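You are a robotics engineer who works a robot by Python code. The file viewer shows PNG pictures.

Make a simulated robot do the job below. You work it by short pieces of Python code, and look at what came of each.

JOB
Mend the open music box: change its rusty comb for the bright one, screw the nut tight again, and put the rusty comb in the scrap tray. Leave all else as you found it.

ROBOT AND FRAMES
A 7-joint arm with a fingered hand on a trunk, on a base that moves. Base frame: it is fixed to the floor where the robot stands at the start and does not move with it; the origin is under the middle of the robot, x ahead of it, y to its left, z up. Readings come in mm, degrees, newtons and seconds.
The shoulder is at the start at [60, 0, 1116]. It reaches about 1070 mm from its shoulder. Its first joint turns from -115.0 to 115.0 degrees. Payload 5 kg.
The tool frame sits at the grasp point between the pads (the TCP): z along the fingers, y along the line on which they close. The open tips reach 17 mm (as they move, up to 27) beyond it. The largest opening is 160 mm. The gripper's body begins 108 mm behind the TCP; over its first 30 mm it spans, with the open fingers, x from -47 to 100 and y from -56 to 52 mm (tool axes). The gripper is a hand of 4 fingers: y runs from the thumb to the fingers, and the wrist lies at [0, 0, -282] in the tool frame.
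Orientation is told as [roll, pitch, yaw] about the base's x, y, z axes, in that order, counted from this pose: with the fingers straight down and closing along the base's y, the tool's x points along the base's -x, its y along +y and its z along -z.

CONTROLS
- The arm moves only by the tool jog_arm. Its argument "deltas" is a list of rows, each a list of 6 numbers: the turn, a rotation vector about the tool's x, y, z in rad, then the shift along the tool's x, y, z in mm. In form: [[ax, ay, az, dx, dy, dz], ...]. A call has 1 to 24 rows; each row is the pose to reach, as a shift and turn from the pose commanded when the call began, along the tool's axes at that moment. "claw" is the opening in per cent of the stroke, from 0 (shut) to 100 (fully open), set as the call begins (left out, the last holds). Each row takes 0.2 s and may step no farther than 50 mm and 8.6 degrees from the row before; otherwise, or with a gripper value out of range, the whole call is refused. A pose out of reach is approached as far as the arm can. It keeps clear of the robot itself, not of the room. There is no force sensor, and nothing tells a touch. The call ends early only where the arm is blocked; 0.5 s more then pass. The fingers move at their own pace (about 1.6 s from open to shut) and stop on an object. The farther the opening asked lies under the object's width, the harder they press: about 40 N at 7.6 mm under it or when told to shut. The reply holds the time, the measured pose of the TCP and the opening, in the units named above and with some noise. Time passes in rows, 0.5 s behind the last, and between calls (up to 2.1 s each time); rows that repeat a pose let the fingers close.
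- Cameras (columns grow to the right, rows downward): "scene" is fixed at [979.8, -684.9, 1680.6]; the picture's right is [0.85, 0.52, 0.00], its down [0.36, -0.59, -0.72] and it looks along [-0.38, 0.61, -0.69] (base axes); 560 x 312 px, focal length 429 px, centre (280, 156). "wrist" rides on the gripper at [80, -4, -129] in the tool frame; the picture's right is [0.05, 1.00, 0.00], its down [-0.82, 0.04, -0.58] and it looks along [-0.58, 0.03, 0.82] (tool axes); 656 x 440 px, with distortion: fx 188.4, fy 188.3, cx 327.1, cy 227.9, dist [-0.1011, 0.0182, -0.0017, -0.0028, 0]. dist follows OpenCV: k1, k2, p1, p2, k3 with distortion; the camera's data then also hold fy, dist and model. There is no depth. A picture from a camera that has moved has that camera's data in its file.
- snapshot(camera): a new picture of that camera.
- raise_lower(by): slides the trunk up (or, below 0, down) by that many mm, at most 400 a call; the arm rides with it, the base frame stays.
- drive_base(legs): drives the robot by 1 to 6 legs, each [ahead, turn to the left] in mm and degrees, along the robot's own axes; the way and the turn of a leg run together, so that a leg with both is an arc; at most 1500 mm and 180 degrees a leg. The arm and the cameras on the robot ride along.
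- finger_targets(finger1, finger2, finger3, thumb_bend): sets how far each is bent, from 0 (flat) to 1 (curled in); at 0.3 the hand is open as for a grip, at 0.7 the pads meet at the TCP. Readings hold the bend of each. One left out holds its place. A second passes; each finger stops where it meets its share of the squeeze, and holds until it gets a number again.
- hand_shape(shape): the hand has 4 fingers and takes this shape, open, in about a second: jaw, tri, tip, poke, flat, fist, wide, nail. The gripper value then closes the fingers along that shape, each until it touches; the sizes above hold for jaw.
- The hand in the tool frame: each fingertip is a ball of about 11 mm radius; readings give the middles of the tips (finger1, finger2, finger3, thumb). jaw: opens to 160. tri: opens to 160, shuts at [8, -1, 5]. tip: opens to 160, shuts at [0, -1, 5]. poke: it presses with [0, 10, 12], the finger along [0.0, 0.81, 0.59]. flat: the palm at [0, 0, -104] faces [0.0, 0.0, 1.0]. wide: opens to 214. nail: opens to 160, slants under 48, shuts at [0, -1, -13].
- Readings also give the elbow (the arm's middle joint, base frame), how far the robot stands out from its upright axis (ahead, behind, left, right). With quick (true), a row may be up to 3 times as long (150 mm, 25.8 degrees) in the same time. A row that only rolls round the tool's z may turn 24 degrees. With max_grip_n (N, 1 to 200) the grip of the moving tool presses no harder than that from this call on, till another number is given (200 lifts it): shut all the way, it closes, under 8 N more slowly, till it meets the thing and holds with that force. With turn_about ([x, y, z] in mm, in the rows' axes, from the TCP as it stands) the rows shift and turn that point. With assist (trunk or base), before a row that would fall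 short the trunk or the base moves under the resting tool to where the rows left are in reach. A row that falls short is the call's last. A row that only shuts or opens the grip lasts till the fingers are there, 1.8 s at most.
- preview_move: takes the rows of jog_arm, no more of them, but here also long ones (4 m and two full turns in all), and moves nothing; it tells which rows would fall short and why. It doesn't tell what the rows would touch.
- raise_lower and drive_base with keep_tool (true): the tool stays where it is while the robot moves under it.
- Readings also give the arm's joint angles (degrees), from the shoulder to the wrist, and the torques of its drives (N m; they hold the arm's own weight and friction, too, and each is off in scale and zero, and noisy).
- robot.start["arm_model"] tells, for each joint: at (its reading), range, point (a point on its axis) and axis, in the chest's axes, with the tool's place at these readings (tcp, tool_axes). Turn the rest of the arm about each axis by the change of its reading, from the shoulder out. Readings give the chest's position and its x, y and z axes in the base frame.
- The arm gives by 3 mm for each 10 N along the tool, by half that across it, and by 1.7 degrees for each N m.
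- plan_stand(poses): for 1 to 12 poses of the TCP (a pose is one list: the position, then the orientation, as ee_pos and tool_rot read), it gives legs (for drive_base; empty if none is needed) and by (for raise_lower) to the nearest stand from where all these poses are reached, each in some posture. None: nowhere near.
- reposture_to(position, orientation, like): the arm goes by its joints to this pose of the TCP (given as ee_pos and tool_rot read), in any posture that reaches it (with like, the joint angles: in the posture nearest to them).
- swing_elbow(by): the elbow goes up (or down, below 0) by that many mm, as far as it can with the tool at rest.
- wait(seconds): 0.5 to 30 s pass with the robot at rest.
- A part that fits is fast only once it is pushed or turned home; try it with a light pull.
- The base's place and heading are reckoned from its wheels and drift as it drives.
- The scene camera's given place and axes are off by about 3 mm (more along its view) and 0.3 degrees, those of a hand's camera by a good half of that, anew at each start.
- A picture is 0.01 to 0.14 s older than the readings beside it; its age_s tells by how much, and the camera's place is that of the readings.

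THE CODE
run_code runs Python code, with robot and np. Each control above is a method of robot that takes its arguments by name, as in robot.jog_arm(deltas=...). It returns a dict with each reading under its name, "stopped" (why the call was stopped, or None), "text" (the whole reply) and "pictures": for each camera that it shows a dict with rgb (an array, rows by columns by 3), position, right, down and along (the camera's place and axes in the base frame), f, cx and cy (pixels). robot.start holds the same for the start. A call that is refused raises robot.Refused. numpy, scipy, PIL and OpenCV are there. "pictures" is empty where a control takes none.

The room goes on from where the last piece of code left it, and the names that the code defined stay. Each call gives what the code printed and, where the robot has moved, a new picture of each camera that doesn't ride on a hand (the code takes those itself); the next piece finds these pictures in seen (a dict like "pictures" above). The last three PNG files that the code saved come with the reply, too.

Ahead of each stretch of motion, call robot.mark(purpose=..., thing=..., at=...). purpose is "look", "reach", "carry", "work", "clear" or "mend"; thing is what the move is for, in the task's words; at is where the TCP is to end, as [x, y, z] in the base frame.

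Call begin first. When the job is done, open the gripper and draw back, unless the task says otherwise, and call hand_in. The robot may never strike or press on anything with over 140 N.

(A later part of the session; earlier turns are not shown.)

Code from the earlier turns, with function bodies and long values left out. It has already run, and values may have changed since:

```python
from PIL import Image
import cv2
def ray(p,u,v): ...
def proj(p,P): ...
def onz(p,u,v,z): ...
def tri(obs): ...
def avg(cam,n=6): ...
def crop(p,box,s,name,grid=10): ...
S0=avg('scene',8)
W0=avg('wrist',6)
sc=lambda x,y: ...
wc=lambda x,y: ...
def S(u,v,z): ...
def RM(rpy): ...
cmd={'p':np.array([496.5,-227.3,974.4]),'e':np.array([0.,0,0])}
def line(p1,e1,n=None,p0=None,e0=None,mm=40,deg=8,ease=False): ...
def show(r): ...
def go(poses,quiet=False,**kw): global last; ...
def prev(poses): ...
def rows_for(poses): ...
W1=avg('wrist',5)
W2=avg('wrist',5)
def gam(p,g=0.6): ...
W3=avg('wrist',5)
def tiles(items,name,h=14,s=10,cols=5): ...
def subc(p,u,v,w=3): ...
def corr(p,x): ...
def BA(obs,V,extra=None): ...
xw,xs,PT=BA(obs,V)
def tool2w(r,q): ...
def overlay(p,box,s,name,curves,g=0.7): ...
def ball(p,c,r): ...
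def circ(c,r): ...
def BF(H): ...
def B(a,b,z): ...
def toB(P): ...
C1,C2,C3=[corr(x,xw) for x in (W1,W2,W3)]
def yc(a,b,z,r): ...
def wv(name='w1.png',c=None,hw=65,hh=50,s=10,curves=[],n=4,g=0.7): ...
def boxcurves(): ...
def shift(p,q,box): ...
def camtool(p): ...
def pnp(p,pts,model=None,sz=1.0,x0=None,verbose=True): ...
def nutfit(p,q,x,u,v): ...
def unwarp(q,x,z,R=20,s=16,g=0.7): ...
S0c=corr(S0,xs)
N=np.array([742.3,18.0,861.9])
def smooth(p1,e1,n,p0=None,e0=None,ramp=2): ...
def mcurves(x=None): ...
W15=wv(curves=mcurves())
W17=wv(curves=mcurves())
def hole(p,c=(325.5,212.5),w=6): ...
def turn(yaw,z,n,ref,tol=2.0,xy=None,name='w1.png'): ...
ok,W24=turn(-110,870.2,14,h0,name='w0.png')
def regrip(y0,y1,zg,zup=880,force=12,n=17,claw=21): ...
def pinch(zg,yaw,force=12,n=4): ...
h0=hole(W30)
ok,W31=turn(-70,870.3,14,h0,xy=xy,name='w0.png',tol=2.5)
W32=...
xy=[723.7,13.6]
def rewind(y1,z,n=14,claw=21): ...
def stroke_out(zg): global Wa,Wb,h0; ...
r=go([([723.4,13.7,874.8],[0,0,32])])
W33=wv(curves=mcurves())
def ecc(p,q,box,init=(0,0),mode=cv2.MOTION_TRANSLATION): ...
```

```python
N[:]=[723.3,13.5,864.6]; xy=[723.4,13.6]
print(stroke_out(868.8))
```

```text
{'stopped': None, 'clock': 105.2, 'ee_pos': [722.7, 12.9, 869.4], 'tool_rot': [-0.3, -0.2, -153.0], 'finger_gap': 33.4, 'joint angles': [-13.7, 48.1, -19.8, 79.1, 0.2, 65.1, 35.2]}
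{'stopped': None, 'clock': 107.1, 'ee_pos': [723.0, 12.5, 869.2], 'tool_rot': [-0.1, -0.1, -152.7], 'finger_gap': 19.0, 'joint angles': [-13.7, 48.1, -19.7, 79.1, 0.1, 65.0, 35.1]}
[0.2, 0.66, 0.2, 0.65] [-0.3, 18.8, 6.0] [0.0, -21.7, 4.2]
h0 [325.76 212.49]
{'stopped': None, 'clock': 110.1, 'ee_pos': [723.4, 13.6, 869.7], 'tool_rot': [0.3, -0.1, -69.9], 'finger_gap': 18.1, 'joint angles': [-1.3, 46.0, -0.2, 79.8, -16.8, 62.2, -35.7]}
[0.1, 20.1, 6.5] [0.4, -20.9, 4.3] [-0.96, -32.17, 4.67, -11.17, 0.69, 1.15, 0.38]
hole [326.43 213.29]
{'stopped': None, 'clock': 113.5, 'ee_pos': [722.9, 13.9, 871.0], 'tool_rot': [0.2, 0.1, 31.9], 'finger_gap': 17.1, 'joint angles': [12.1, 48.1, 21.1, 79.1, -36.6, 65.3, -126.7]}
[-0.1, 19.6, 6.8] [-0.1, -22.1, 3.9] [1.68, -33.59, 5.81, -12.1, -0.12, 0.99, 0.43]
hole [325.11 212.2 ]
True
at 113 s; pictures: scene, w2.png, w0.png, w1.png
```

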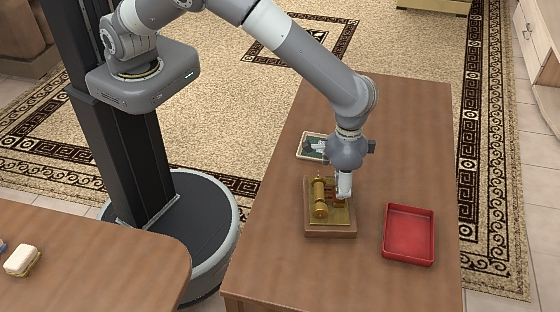

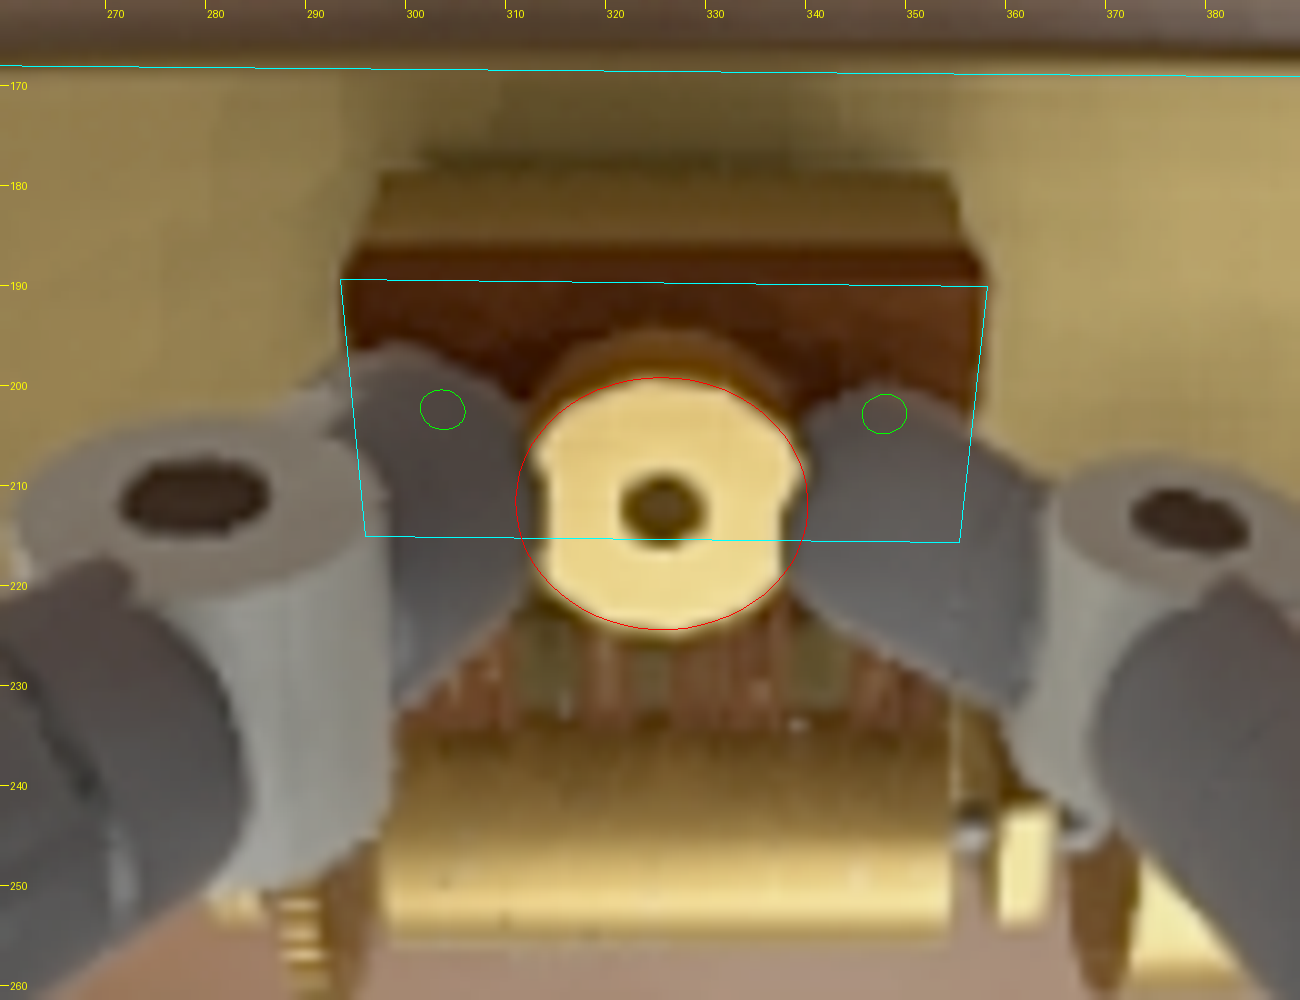

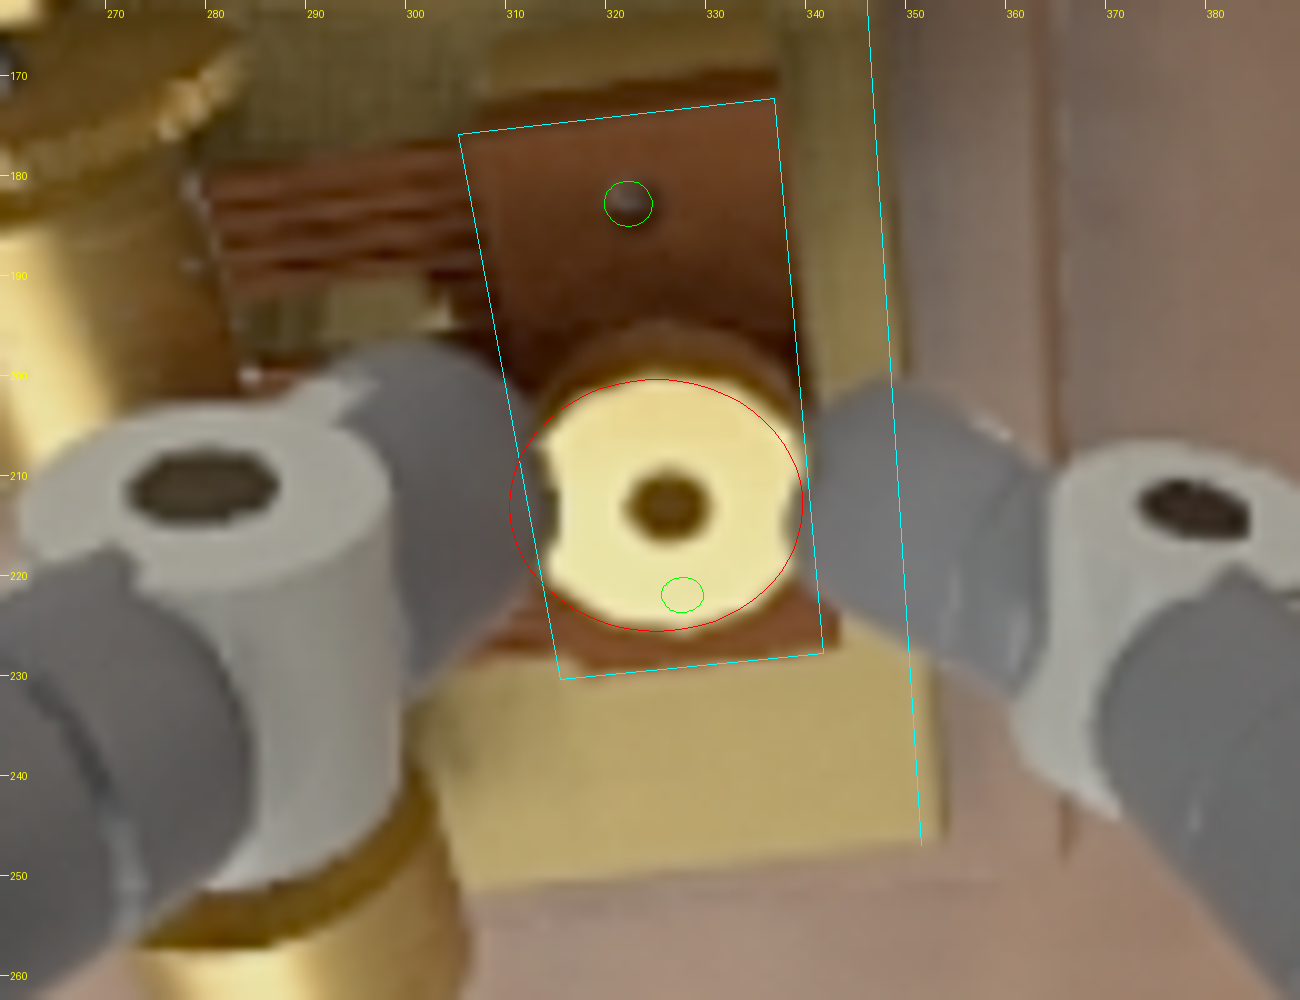

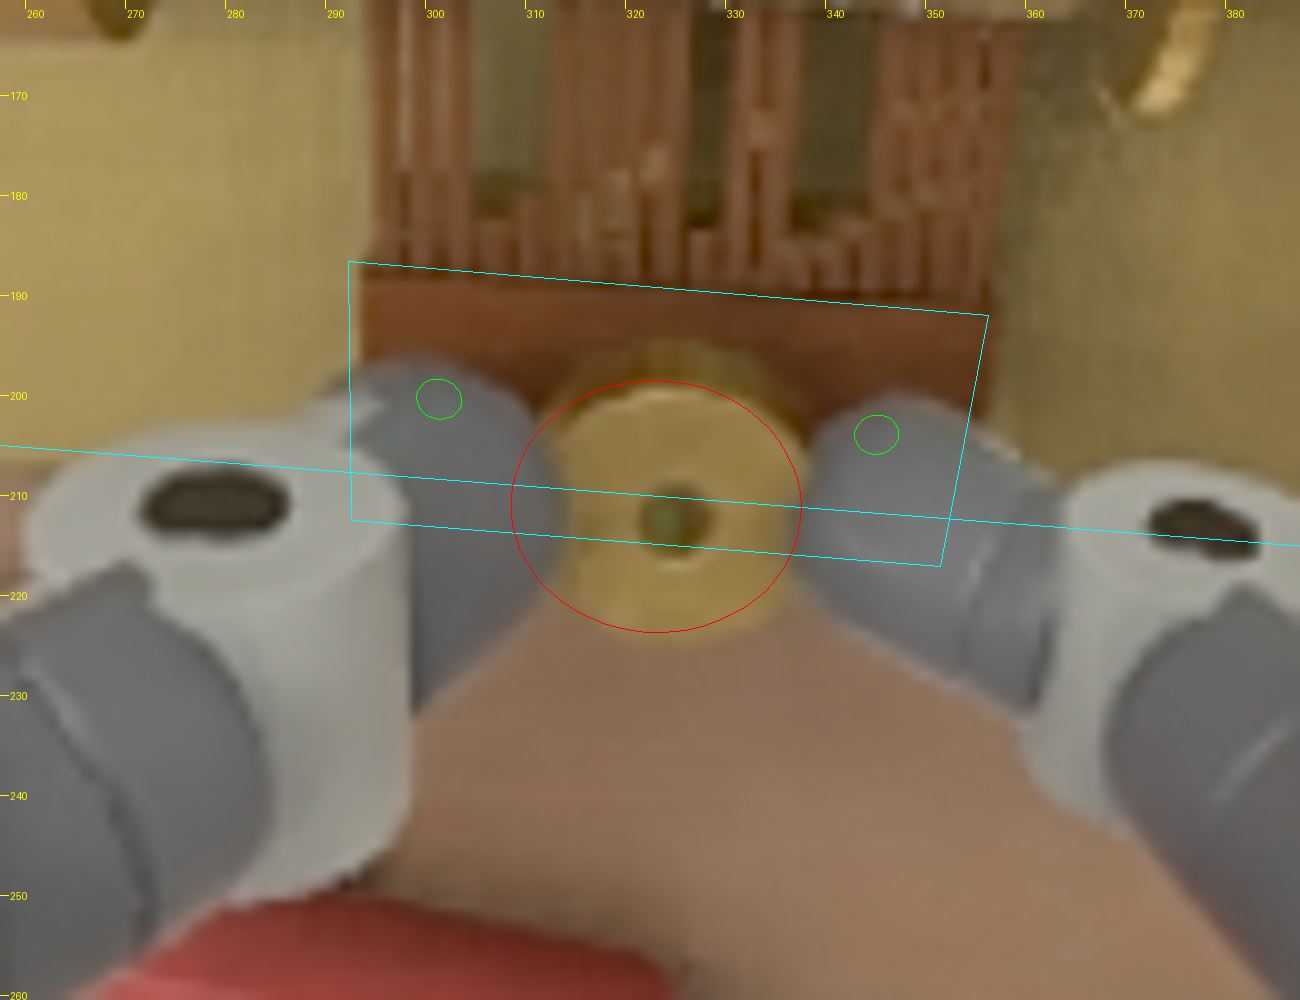

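```python
def rise(w):
    n=ecc(W31,w,(303,166,345,180),init=hole(w)-hole(W31))[1]; f=ecc(W31,w,(312,227,350,234),init=hole(w)-hole(W31))[1]; t=ecc(W31,w,(318,197,336,205),init=hole(w)-hole(W31))[1]
    return round(float((t[1]-(n[1]+f[1])/2)/0.62),2)
Wend=Wb
def rise_end(w):
    c=ecc(Wend,w,(304,178,348,194))[1]; t=ecc(Wend,w,(317,219,335,229))[1]
    return round(float((t[1]-c[1])/0.62),2)
print('rise',rise(Wa))
N[2]=865.2
ok=stroke_out(869.2); print(ok,'rise',rise(Wa),rise_end(Wb))
```

```text
rise 0.71
{'stopped': None, 'clock': 117.2, 'ee_pos': [722.6, 12.7, 868.9], 'tool_rot': [0.1, -0.1, -153.1], 'finger_gap': 31.6, 'joint angles': [-13.4, 47.9, -19.1, 79.2, -0.3, 64.6, 36.1]}
{'stopped': None, 'clock': 118.9, 'ee_pos': [722.5, 13.0, 868.7], 'tool_rot': [0.2, -0.1, -153.0], 'finger_gap': 16.8, 'joint angles': [-13.5, 47.9, -19.1, 79.3, -0.4, 64.5, 36.1]}
[0.18, 0.65, 0.18, 0.65] [-0.4, 19.2, 7.7] [0.1, -21.2, 3.8]
h0 [326.25 213.69]
{'stopped': None, 'clock': 121.8, 'ee_pos': [722.8, 12.7, 869.1], 'tool_rot': [0.1, 0.1, -70.0], 'finger_gap': 16.5, 'joint angles': [-0.8, 46.2, 0.5, 79.5, -17.3, 62.6, -35.5]}
[0.4, 18.5, 7.3] [0.1, -21.2, 3.8] [0.74, -32.31, 3.2, -13.14, 0.08, 0.44, 0.43]
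hole [325.88 213.91]
{'stopped': None, 'clock': 125.4, 'ee_pos': [723.4, 13.3, 871.8], 'tool_rot': [0.2, 0.0, 31.9], 'finger_gap': 16.5, 'joint angles': [12.5, 48.2, 21.6, 79.1, -37.1, 65.4, -126.6]}
[0.4, 18.5, 7.3] [0.1, -21.2, 3.8] [0.76, -31.78, 5.78, -12.97, -0.02, 0.09, 0.46]
hole [325. 212.]
True rise 1.2 1.41
at 125 s; pictures: scene, w2.png, w0.png, w1.png
```

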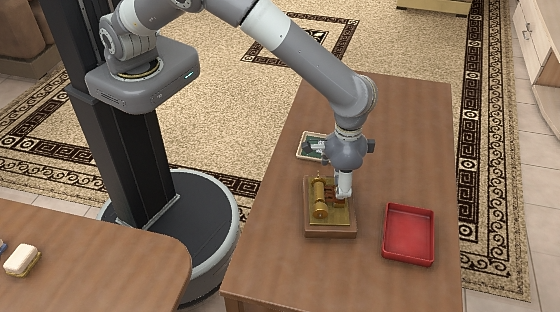

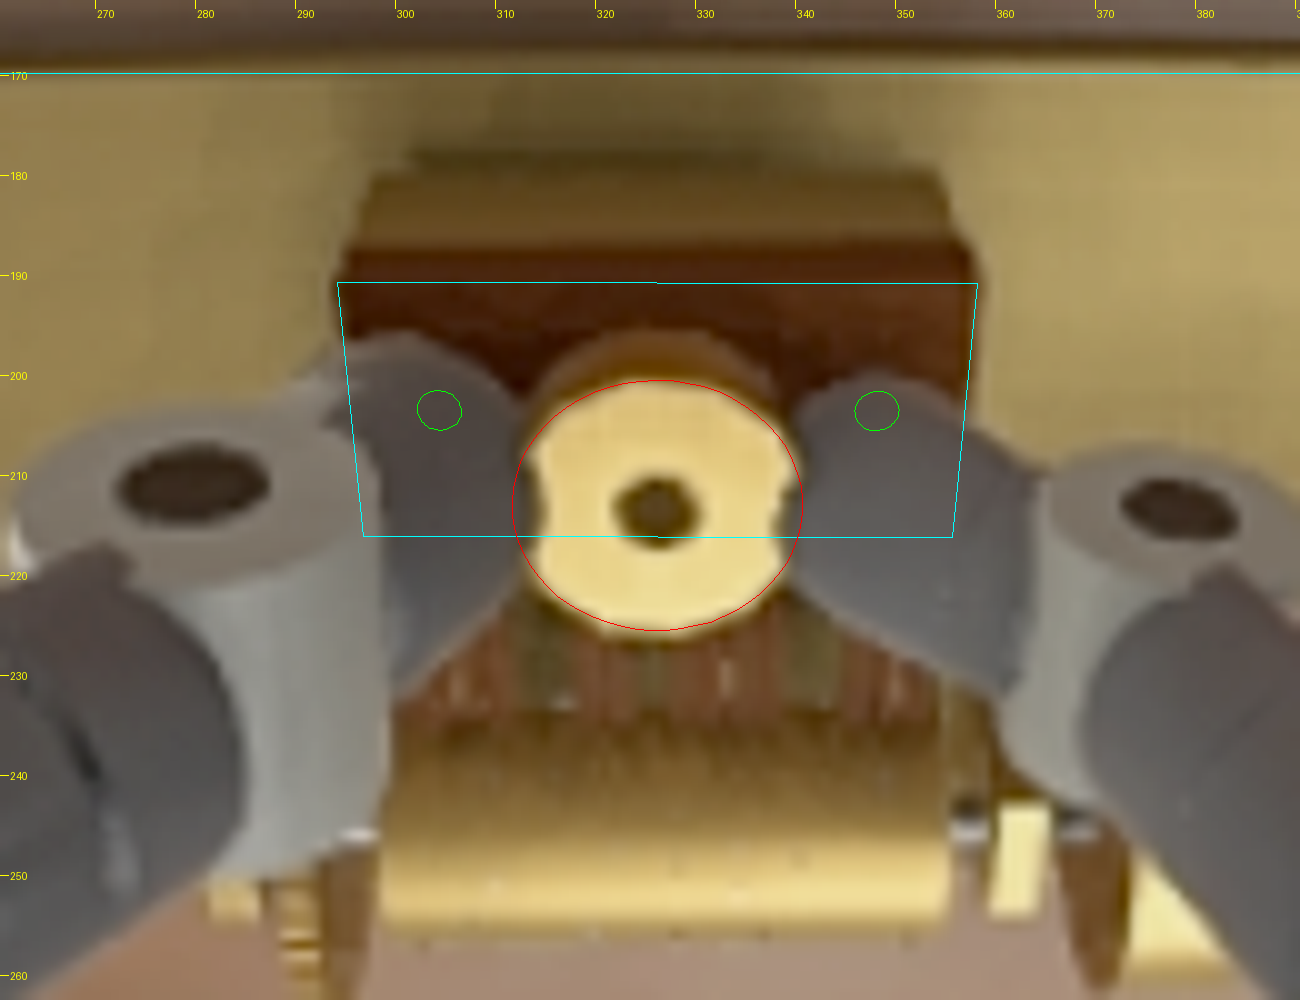

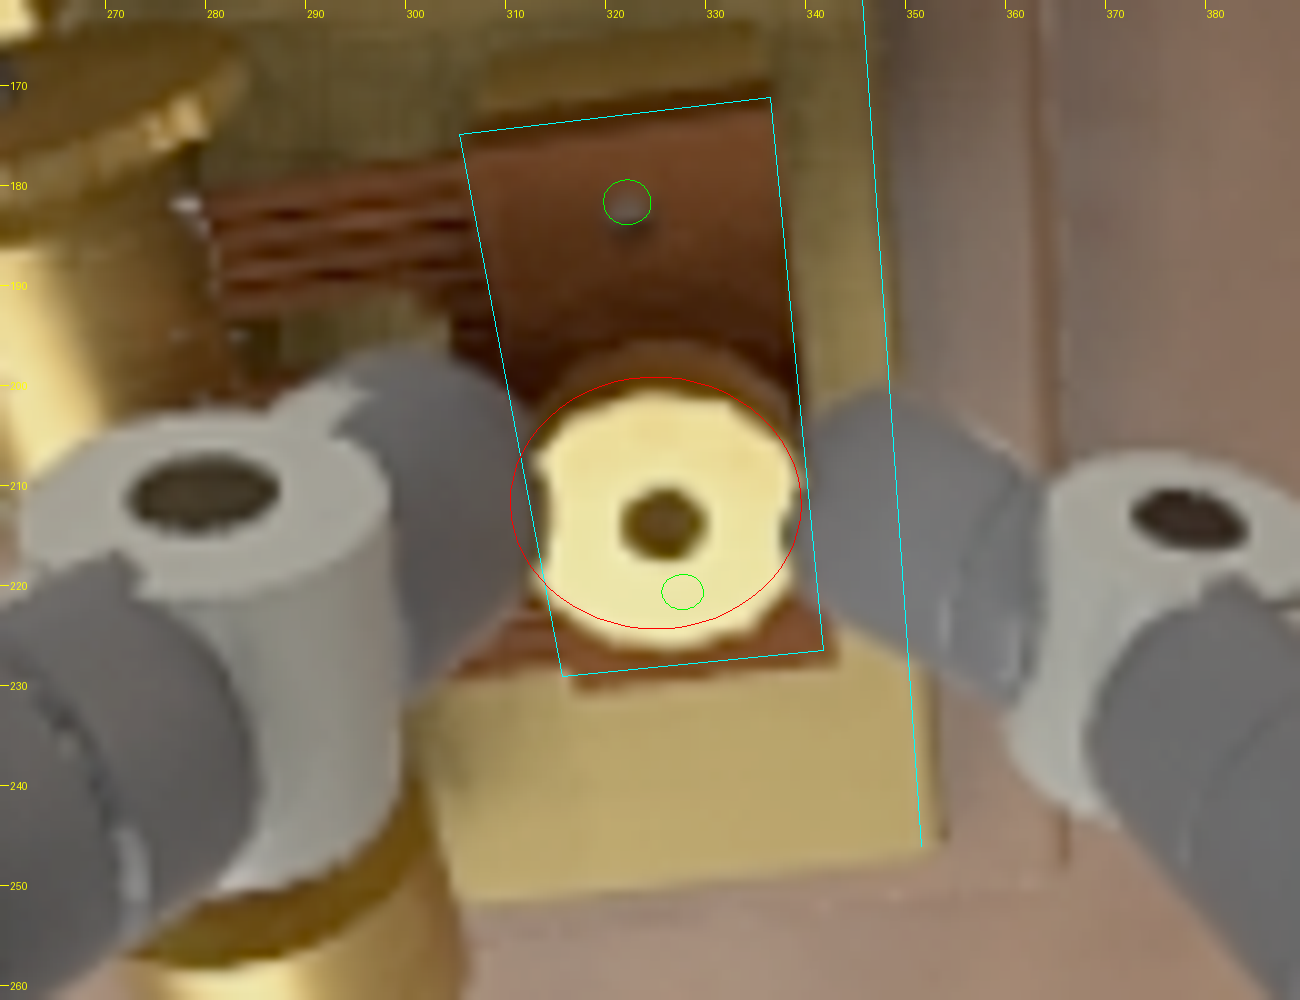

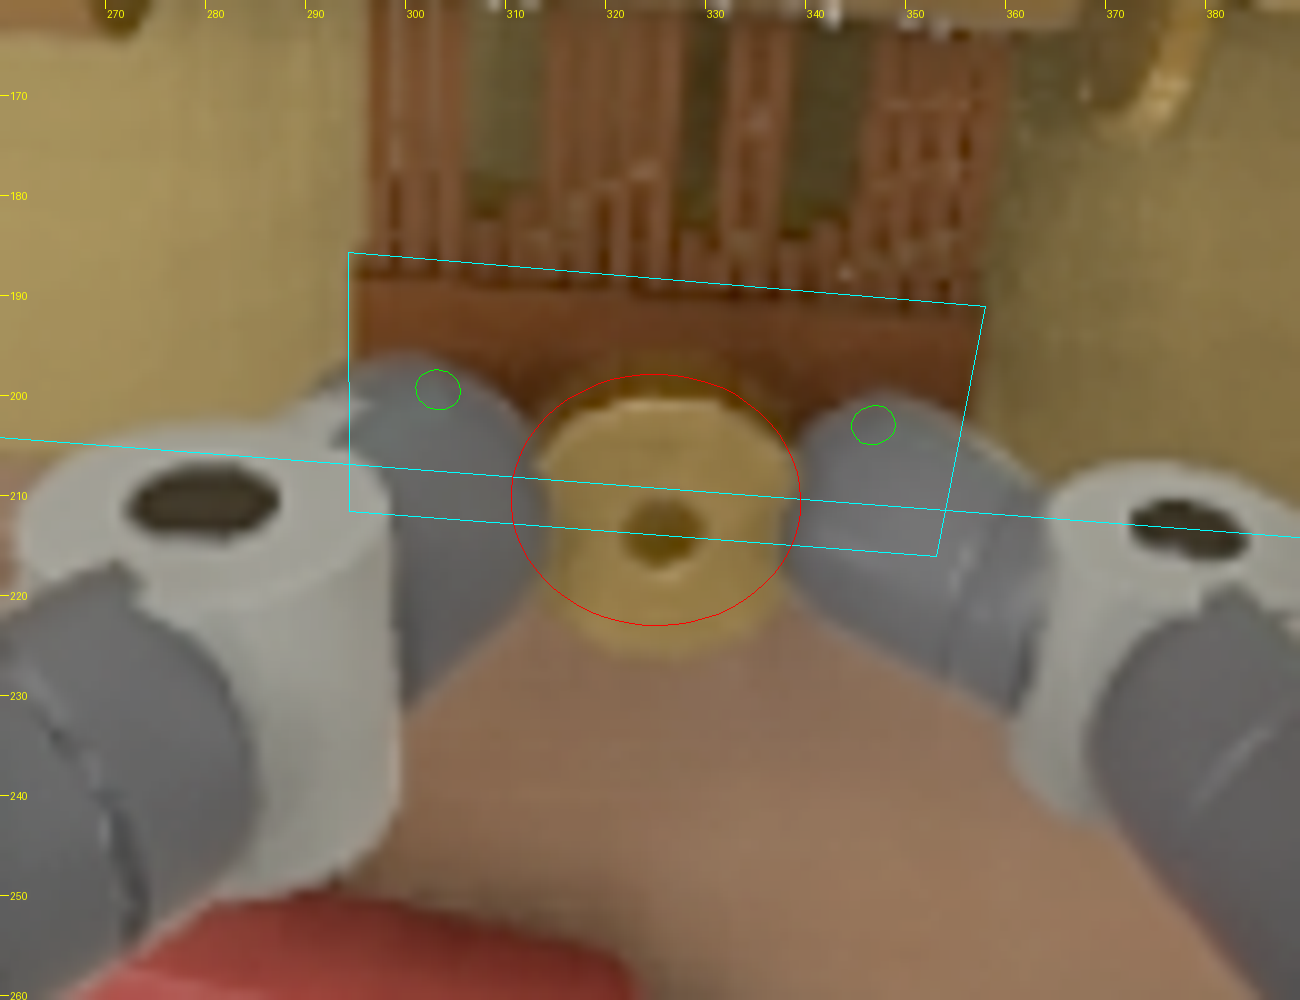

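```python
r=go([([723.4,13.6,875],[0,0,32]),([723.4,13.6,877],[0,0,32])])
print(r['bend'],r['fingertips'],r['joint torques'])
W34=wv(curves=mcurves()); print(rise_end(W34))
```

```text
{'stopped': None, 'clock': 126.2, 'ee_pos': [722.3, 14.3, 876.0], 'tool_rot': [0.2, 0.0, 31.9], 'finger_gap': 16.5, 'joint angles': [12.5, 47.7, 21.6, 79.2, -37.0, 65.7, -126.6]}
[0.27, 0.66, 0.27, 0.66] [[30.2, 94.6, 4.5], [0.4, 18.5, 7.3], [-30.4, 95.1, 3.8], [0.1, -21.2, 3.8]] [0.95, -31.42, 5.97, -12.93, 0.02, 0.07, 0.41]
3.75
at 126 s; pictures: scene, w1.png
```

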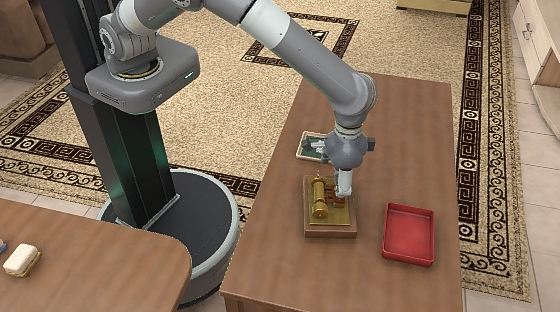

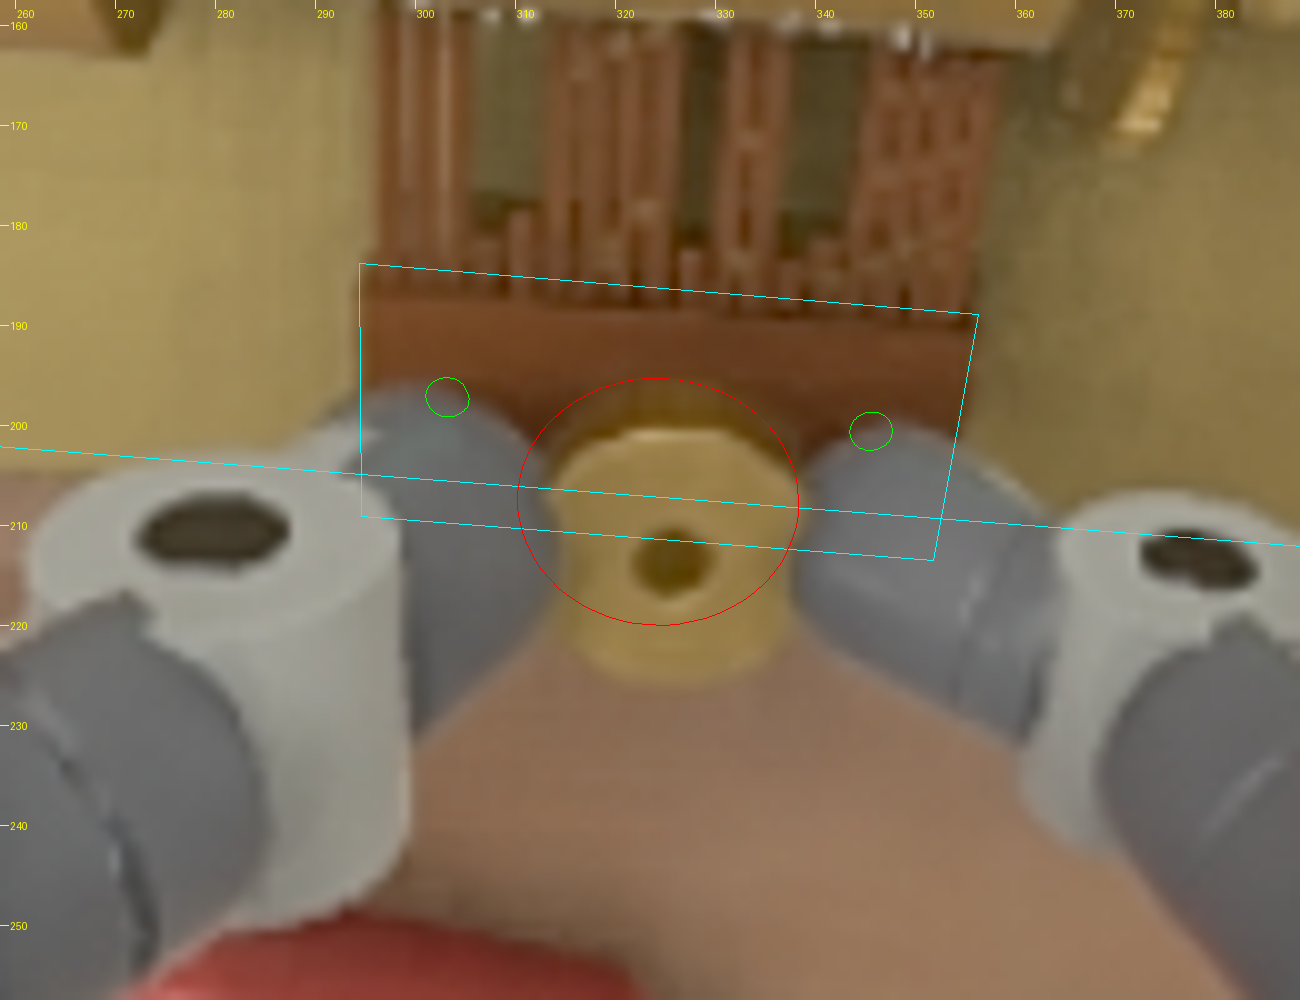

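```python
robot.mark(purpose='carry',thing='nut',at=[765,175,792])
r=go([([723.4,13.6,z],[0,0,32]) for z in (881,887,894,900)])
print(r['bend'],r['fingertips'],r['joint torques'])
W35=wv(curves=mcurves(),c=[723.4,13.6,872])
C0=corr(W0,xw)
print('table corner',tri([(S0c,220,292),(C0,*wc(540,408))]))
tiles([(W2,243.3,143.5,'bx1'),(W2,413.5,150.5,'bx2'),(W3,258,98,'bx2'),(W3,398,56,'bx3'),(W1,379.5,110,'bx1'),(W1,257,105,'bx4'),(W3,316,249,'bx1'),(S0,346.5,234,'bx2'),(S0,296,223.5,'bx3'),(S0,345.7,241.7,'bx2b'),(S0,296,231.3,'bx3b'),(W2,252,137,'bx1b'),(W2,404,144,'bx2b'),(S0,220,292,'tc'),(W0,269.5,203.5,'tc')],'t0.png')
```

```text
{'stopped': None, 'clock': 127.5, 'ee_pos': [723.1, 14.7, 899.9], 'tool_rot': [0.2, 0.0, 31.9], 'finger_gap': 16.5, 'joint angles': [12.6, 46.1, 21.9, 78.5, -37.1, 68.5, -128.1]}
[0.27, 0.66, 0.27, 0.66] [[30.2, 94.6, 4.5], [0.4, 18.5, 7.3], [-30.4, 95.1, 3.8], [0.1, -21.2, 3.8]] [0.8, -31.17, 5.94, -13.35, 0.01, 0.02, 0.47]
table corner (array([ 601.2, -337.2,  767.4]), [0.2, 0.2])
at 128 s; pictures: scene, w1.png, t0.png
```

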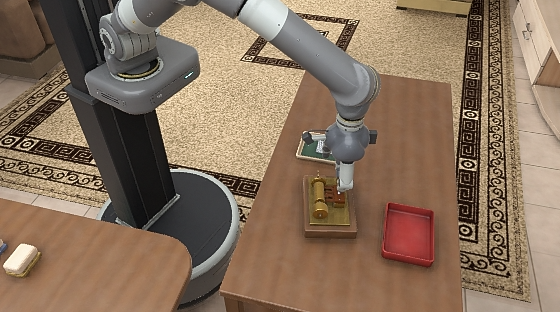

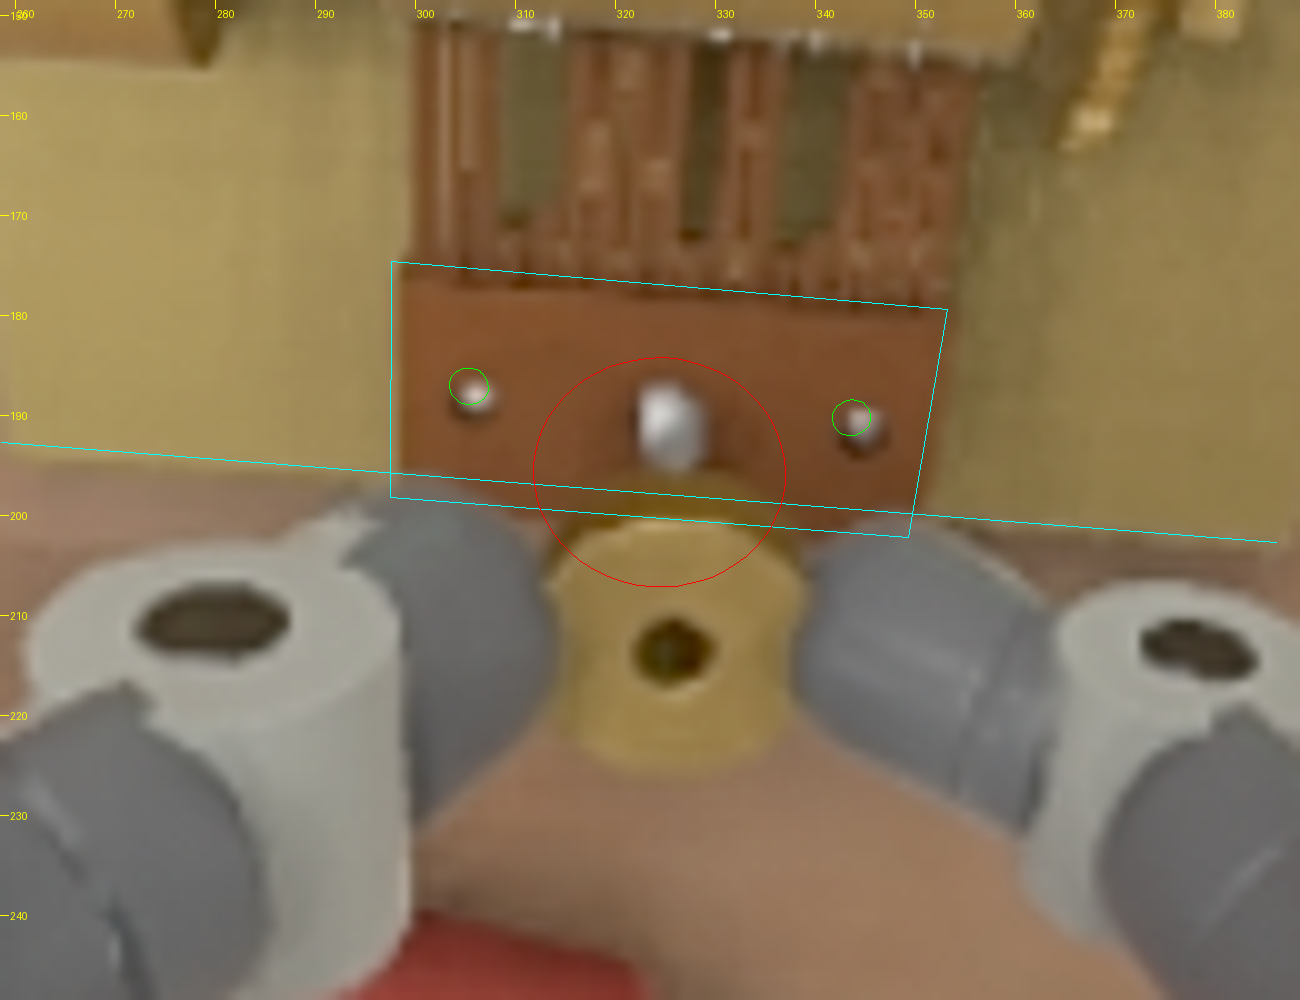

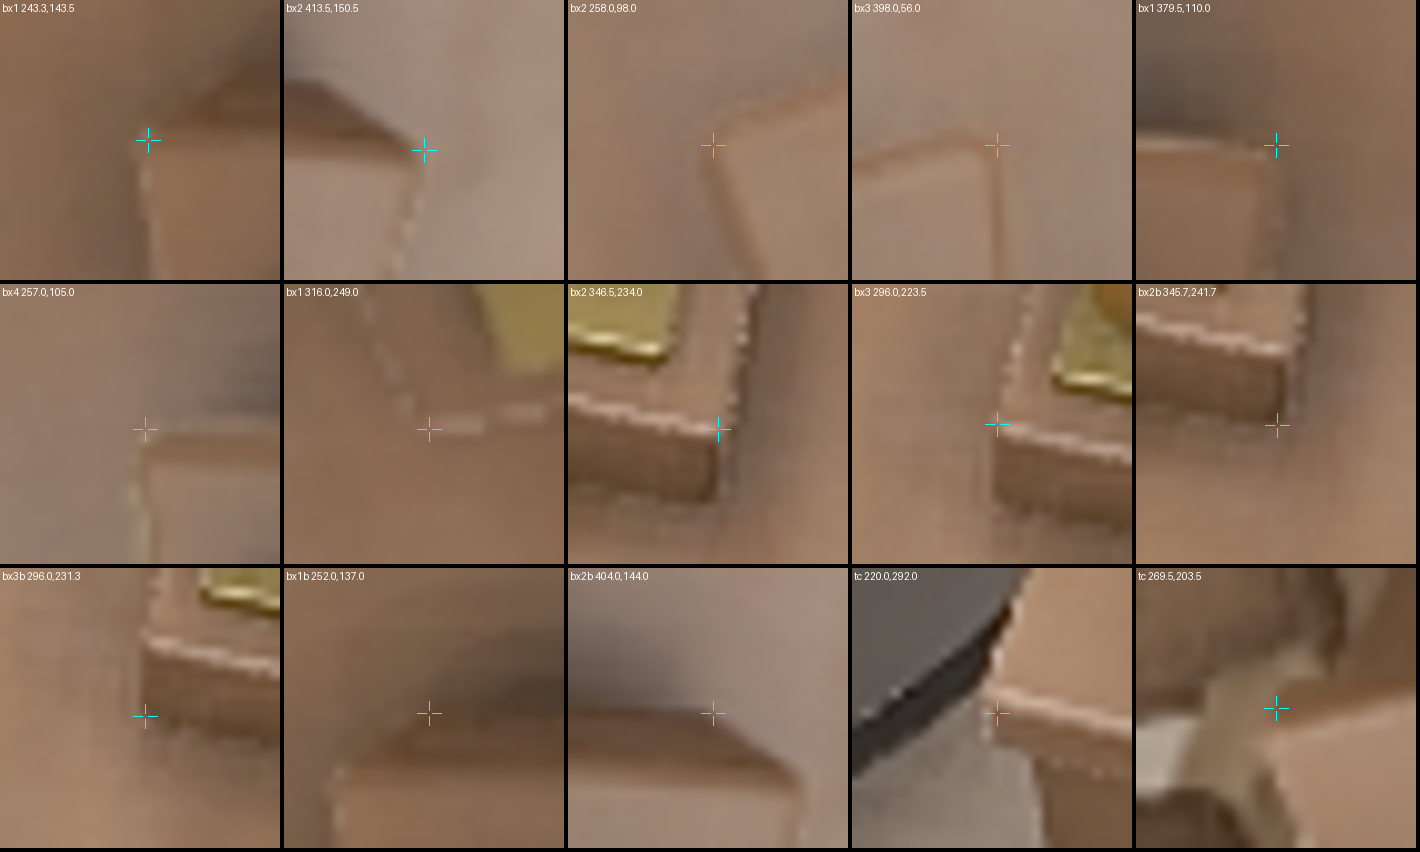

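```python
print('table corner',tri([(S0c,219,289.5),(C0,268.3,206.8)]))
print('bx2',tri([(S0c,346.5,234),(C2,413,151.5),(C3,257.5,98)]))
print('bx2b',tri([(S0c,345.7,241.5),(C2,403.5,143.5)]))
print('bx1',tri([(C2,242.5,143.5),(C1,379,110.5),(C3,315.5,249)]))
print('felt',tri([(S0c,306.3,134.7),(C0,553.5,182.3)]),tri([(S0c,348.7,141.5),(C0,530,233.5)]))
q,x=pnp(W35,dict(pB=(305.6,188.4),pA=(344.5,191.3),c3=(298.4,176),c4=(353.7,180.3)))
print(nutfit(W35,q,x,325.7,192.7))
Image.fromarray(gam(W35,0.7)['rgb']).resize((1312,880),Image.BICUBIC).save('w0.png')
```

```text
table corner (array([ 601.2, -337.3,  779.9]), [1.3, 1.3])
bx2 (array([788.8, -67.4, 812.1]), [0.3, 0.6, 0.8])
bx2b (array([790.6, -67.1, 780.5]), [0.5, 0.5])
bx1 (array([732.9, 111.2, 810.1]), [0.3, 0.2, 0.3])
felt (array([509.4, 231.3, 784.3]), [0.3, 0.3]) (array([637. , 274.6, 782.5]), [0.4, 0.4])
pnp [723.81  14.6    0.37  30.3 ] [ 0.4 -0.  -0.3 -0.1 -0.2  0.   0.1  0.1]
(np.float64(854.7212045411134), np.float64(0.5289606577834403))
at 128 s; pictures: w0.png
```

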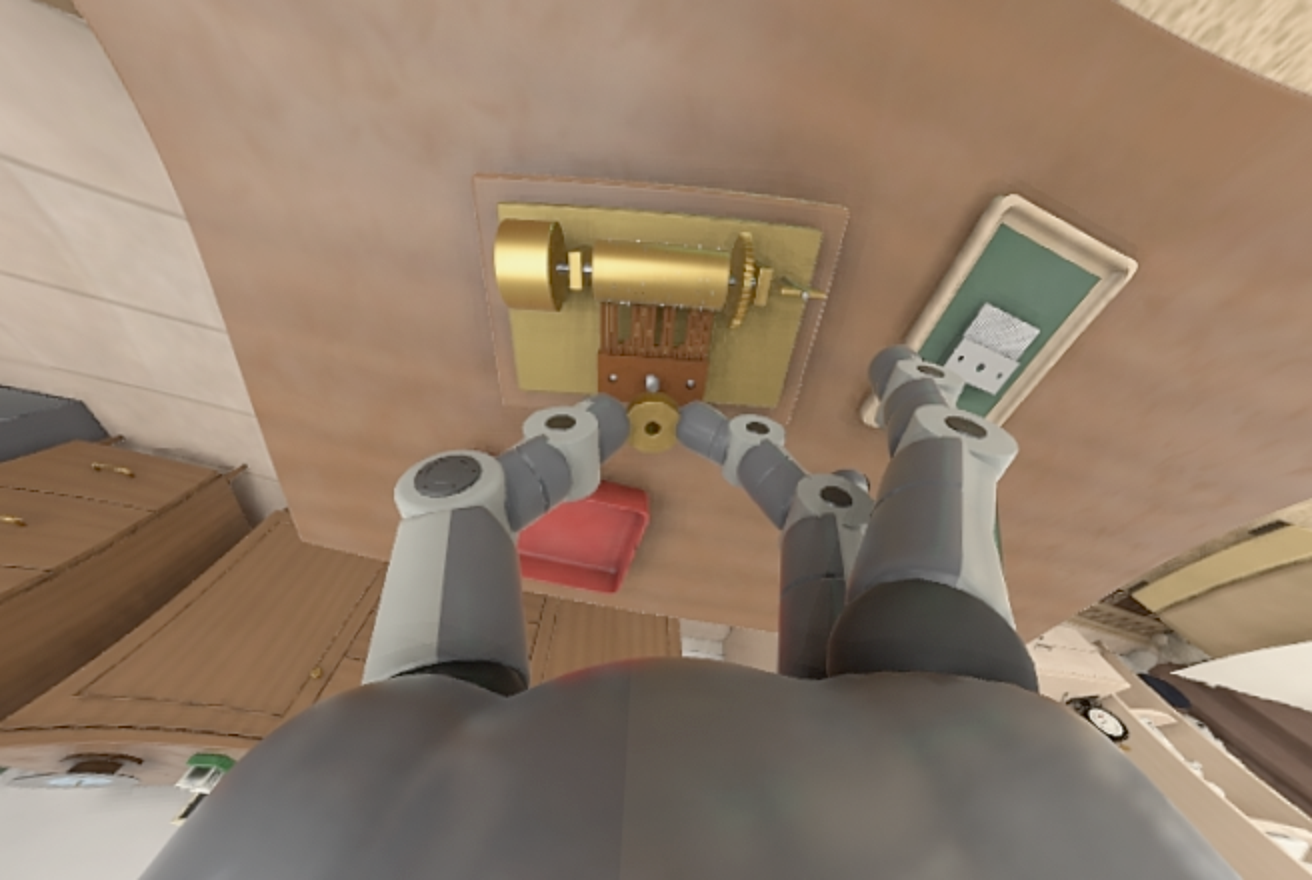

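```python
from scipy.interpolate import PchipInterpolator
def spline(wps,step=25,ramp=2,n=None):
    pts=np.array([np.r_[cmd['p'],cmd['e']]]+[np.r_[p,e] for p,e in wps],float)
    d=np.r_[0,np.cumsum(np.maximum(np.linalg.norm(np.diff(pts[:,:3],axis=0),axis=1),np.linalg.norm(np.diff(pts[:,3:],axis=0),axis=1)*step/7.5))]
    f=PchipInterpolator(d,pts,axis=0)
    n=n or int(np.ceil(d[-1]/step))+ramp
    w=np.array([min(1,(i+1)/(ramp+1),(n-i)/(ramp+1)) for i in range(n)]); t=np.cumsum(w)/w.sum()*d[-1]
    return [(x[:3],x[3:]) for x in f(t)]
robot.mark(purpose='carry',thing='nut',at=[770,170,796])
P=spline([([737,65,902],[0,0,28]),([757,135,882],[0,0,22]),([769,168,840],[0,0,20]),([770,170,802],[0,0,20])],step=24)
print(len(P)); r=go(P); print(r['joint torques'],r['fingertips'])
W36=wv(c=[770,170,797],hw=85,hh=60,s=8)
```

```text
12
{'stopped': None, 'clock': 130.3, 'ee_pos': [768.1, 171.3, 801.3], 'tool_rot': [-0.2, -0.2, 20.2], 'finger_gap': 16.5, 'joint angles': [-5.0, 63.3, 17.9, 59.5, -38.1, 69.2, -106.1]}
[1.38, -36.36, 5.92, -13.14, 0.11, -0.14, 0.48] [[30.2, 94.6, 4.5], [0.4, 18.5, 7.3], [-30.4, 95.1, 3.8], [0.1, -21.2, 3.8]]
at 130 s; pictures: scene, w1.png
```

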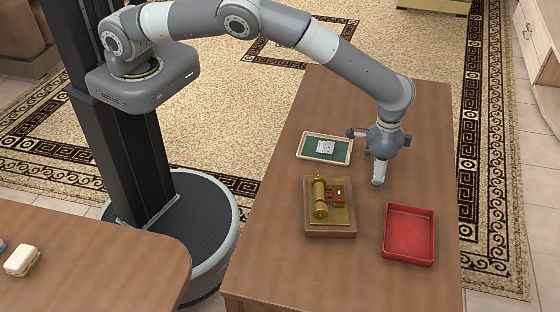

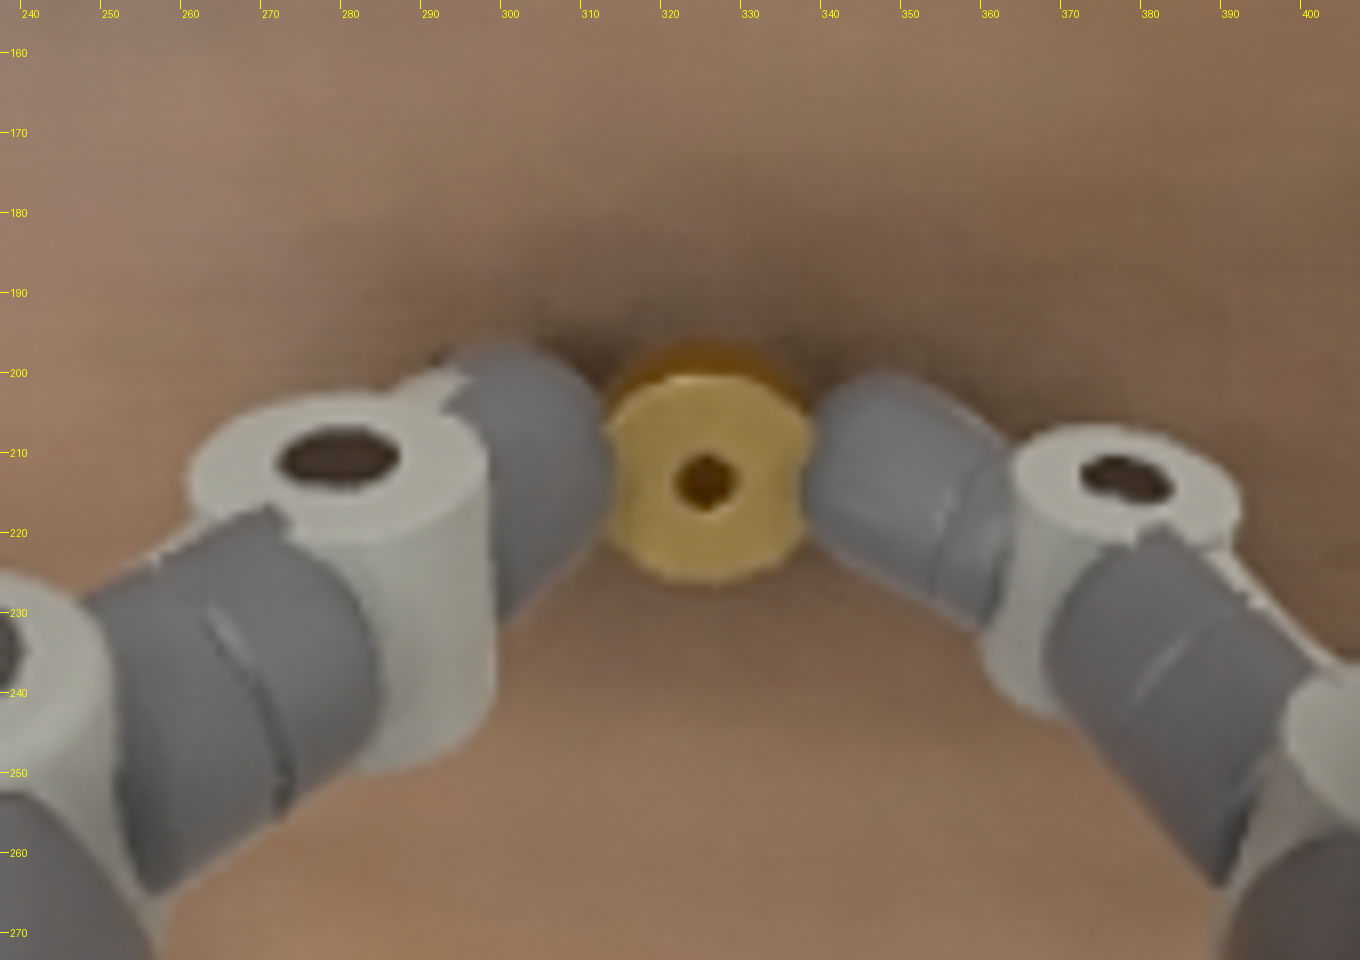

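```python
r=go([([770,170,798.5],[0,0,20]),([770,170,796],[0,0,20]),([770,170,794],[0,0,20])]); print(r['joint torques'],r['fingertips'])
W37=wv(c=[770,170,792],hw=85,hh=60,s=8)
```

```text
{'stopped': None, 'clock': 131.1, 'ee_pos': [768.8, 170.9, 798.9], 'tool_rot': [-0.2, -0.4, 20.2], 'finger_gap': 16.7, 'joint angles': [-5.1, 63.7, 17.8, 59.4, -38.1, 68.9, -105.8]}
[0.48, -29.52, 4.51, -10.74, -0.09, -0.4, 0.47] [[30.2, 94.6, 4.5], [0.4, 18.5, 7.3], [-30.4, 95.1, 3.8], [0.1, -21.2, 3.8]]
at 131 s; pictures: scene, w1.png
```

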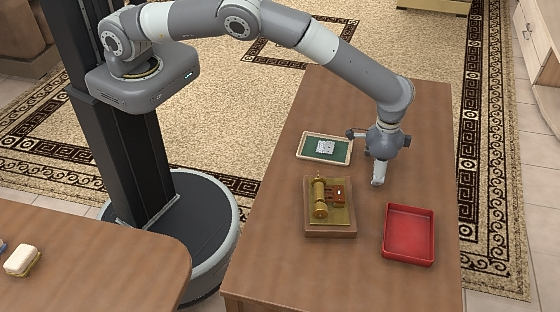

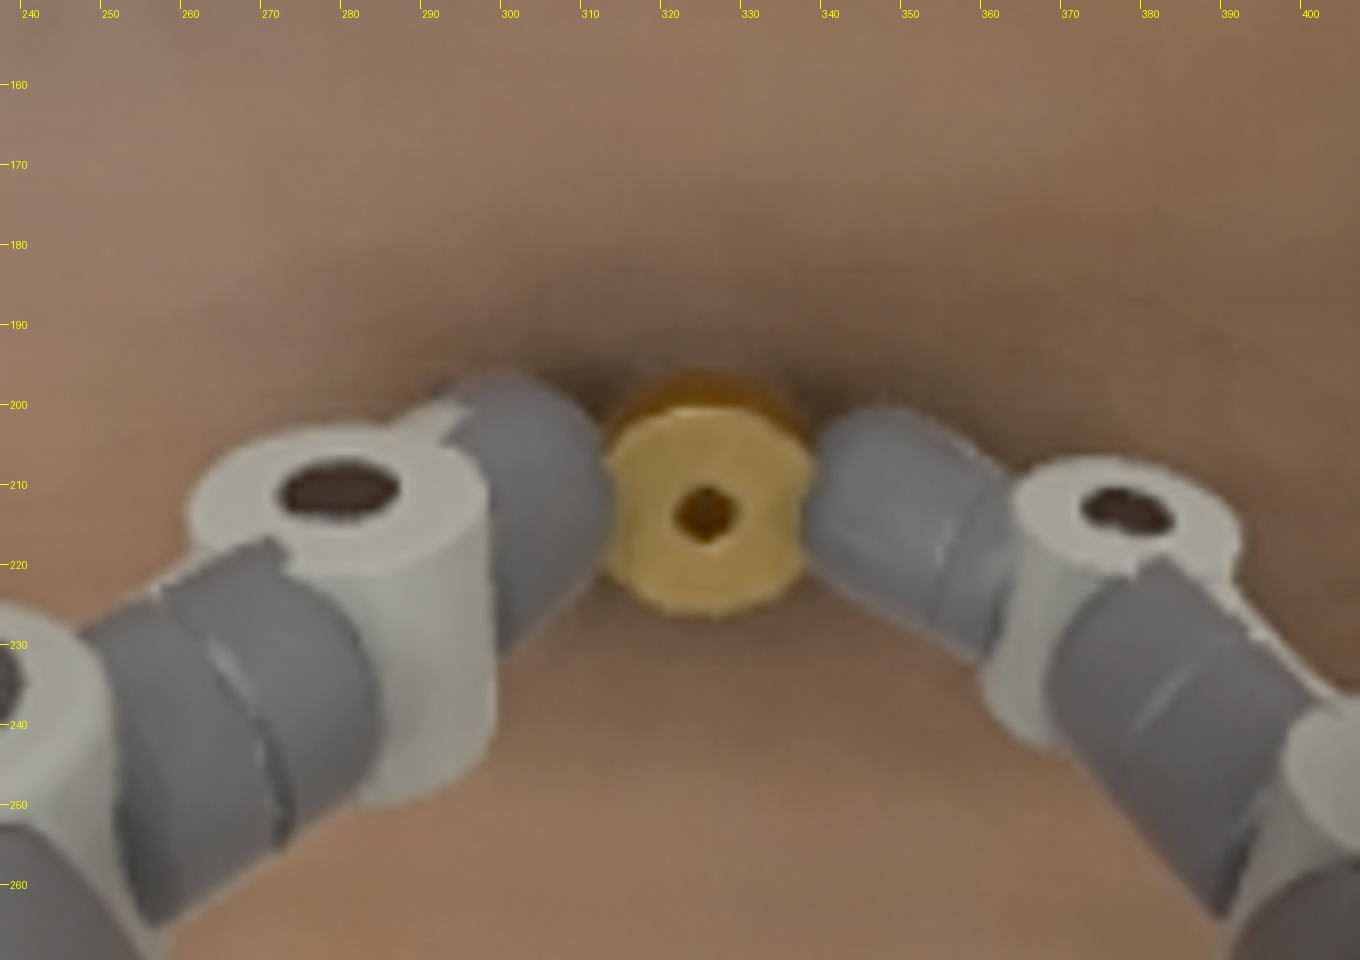

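```python
robot.mark(purpose='clear',thing='nut',at=[769,170.5,830])
r=go([([769.5,170.5,798.8],[0,0,20])]*3+[([769.5,170.5,z],[0,0,20]) for z in (801,808,822)],claw=22)
print(r['joint torques'],r['fingertips'])
W38=wv(c=[769,170.5,792],hw=85,hh=60,s=8)
q=corr(W38,xw)
```

```text
{'stopped': None, 'clock': 132.8, 'ee_pos': [766.9, 170.9, 821.5], 'tool_rot': [-0.2, -0.3, 20.2], 'finger_gap': 34.7, 'joint angles': [-4.9, 61.4, 17.9, 60.2, -38.1, 70.7, -106.8]}
[0.4, -34.99, 5.34, -13.39, -0.07, 0.03, 0.39] [[29.5, 124.2, -14.5], [-0.1, 29.0, 7.5], [-30.4, 121.8, -12.2], [0.2, -30.2, 4.3]]
at 133 s; pictures: scene, w1.png
```

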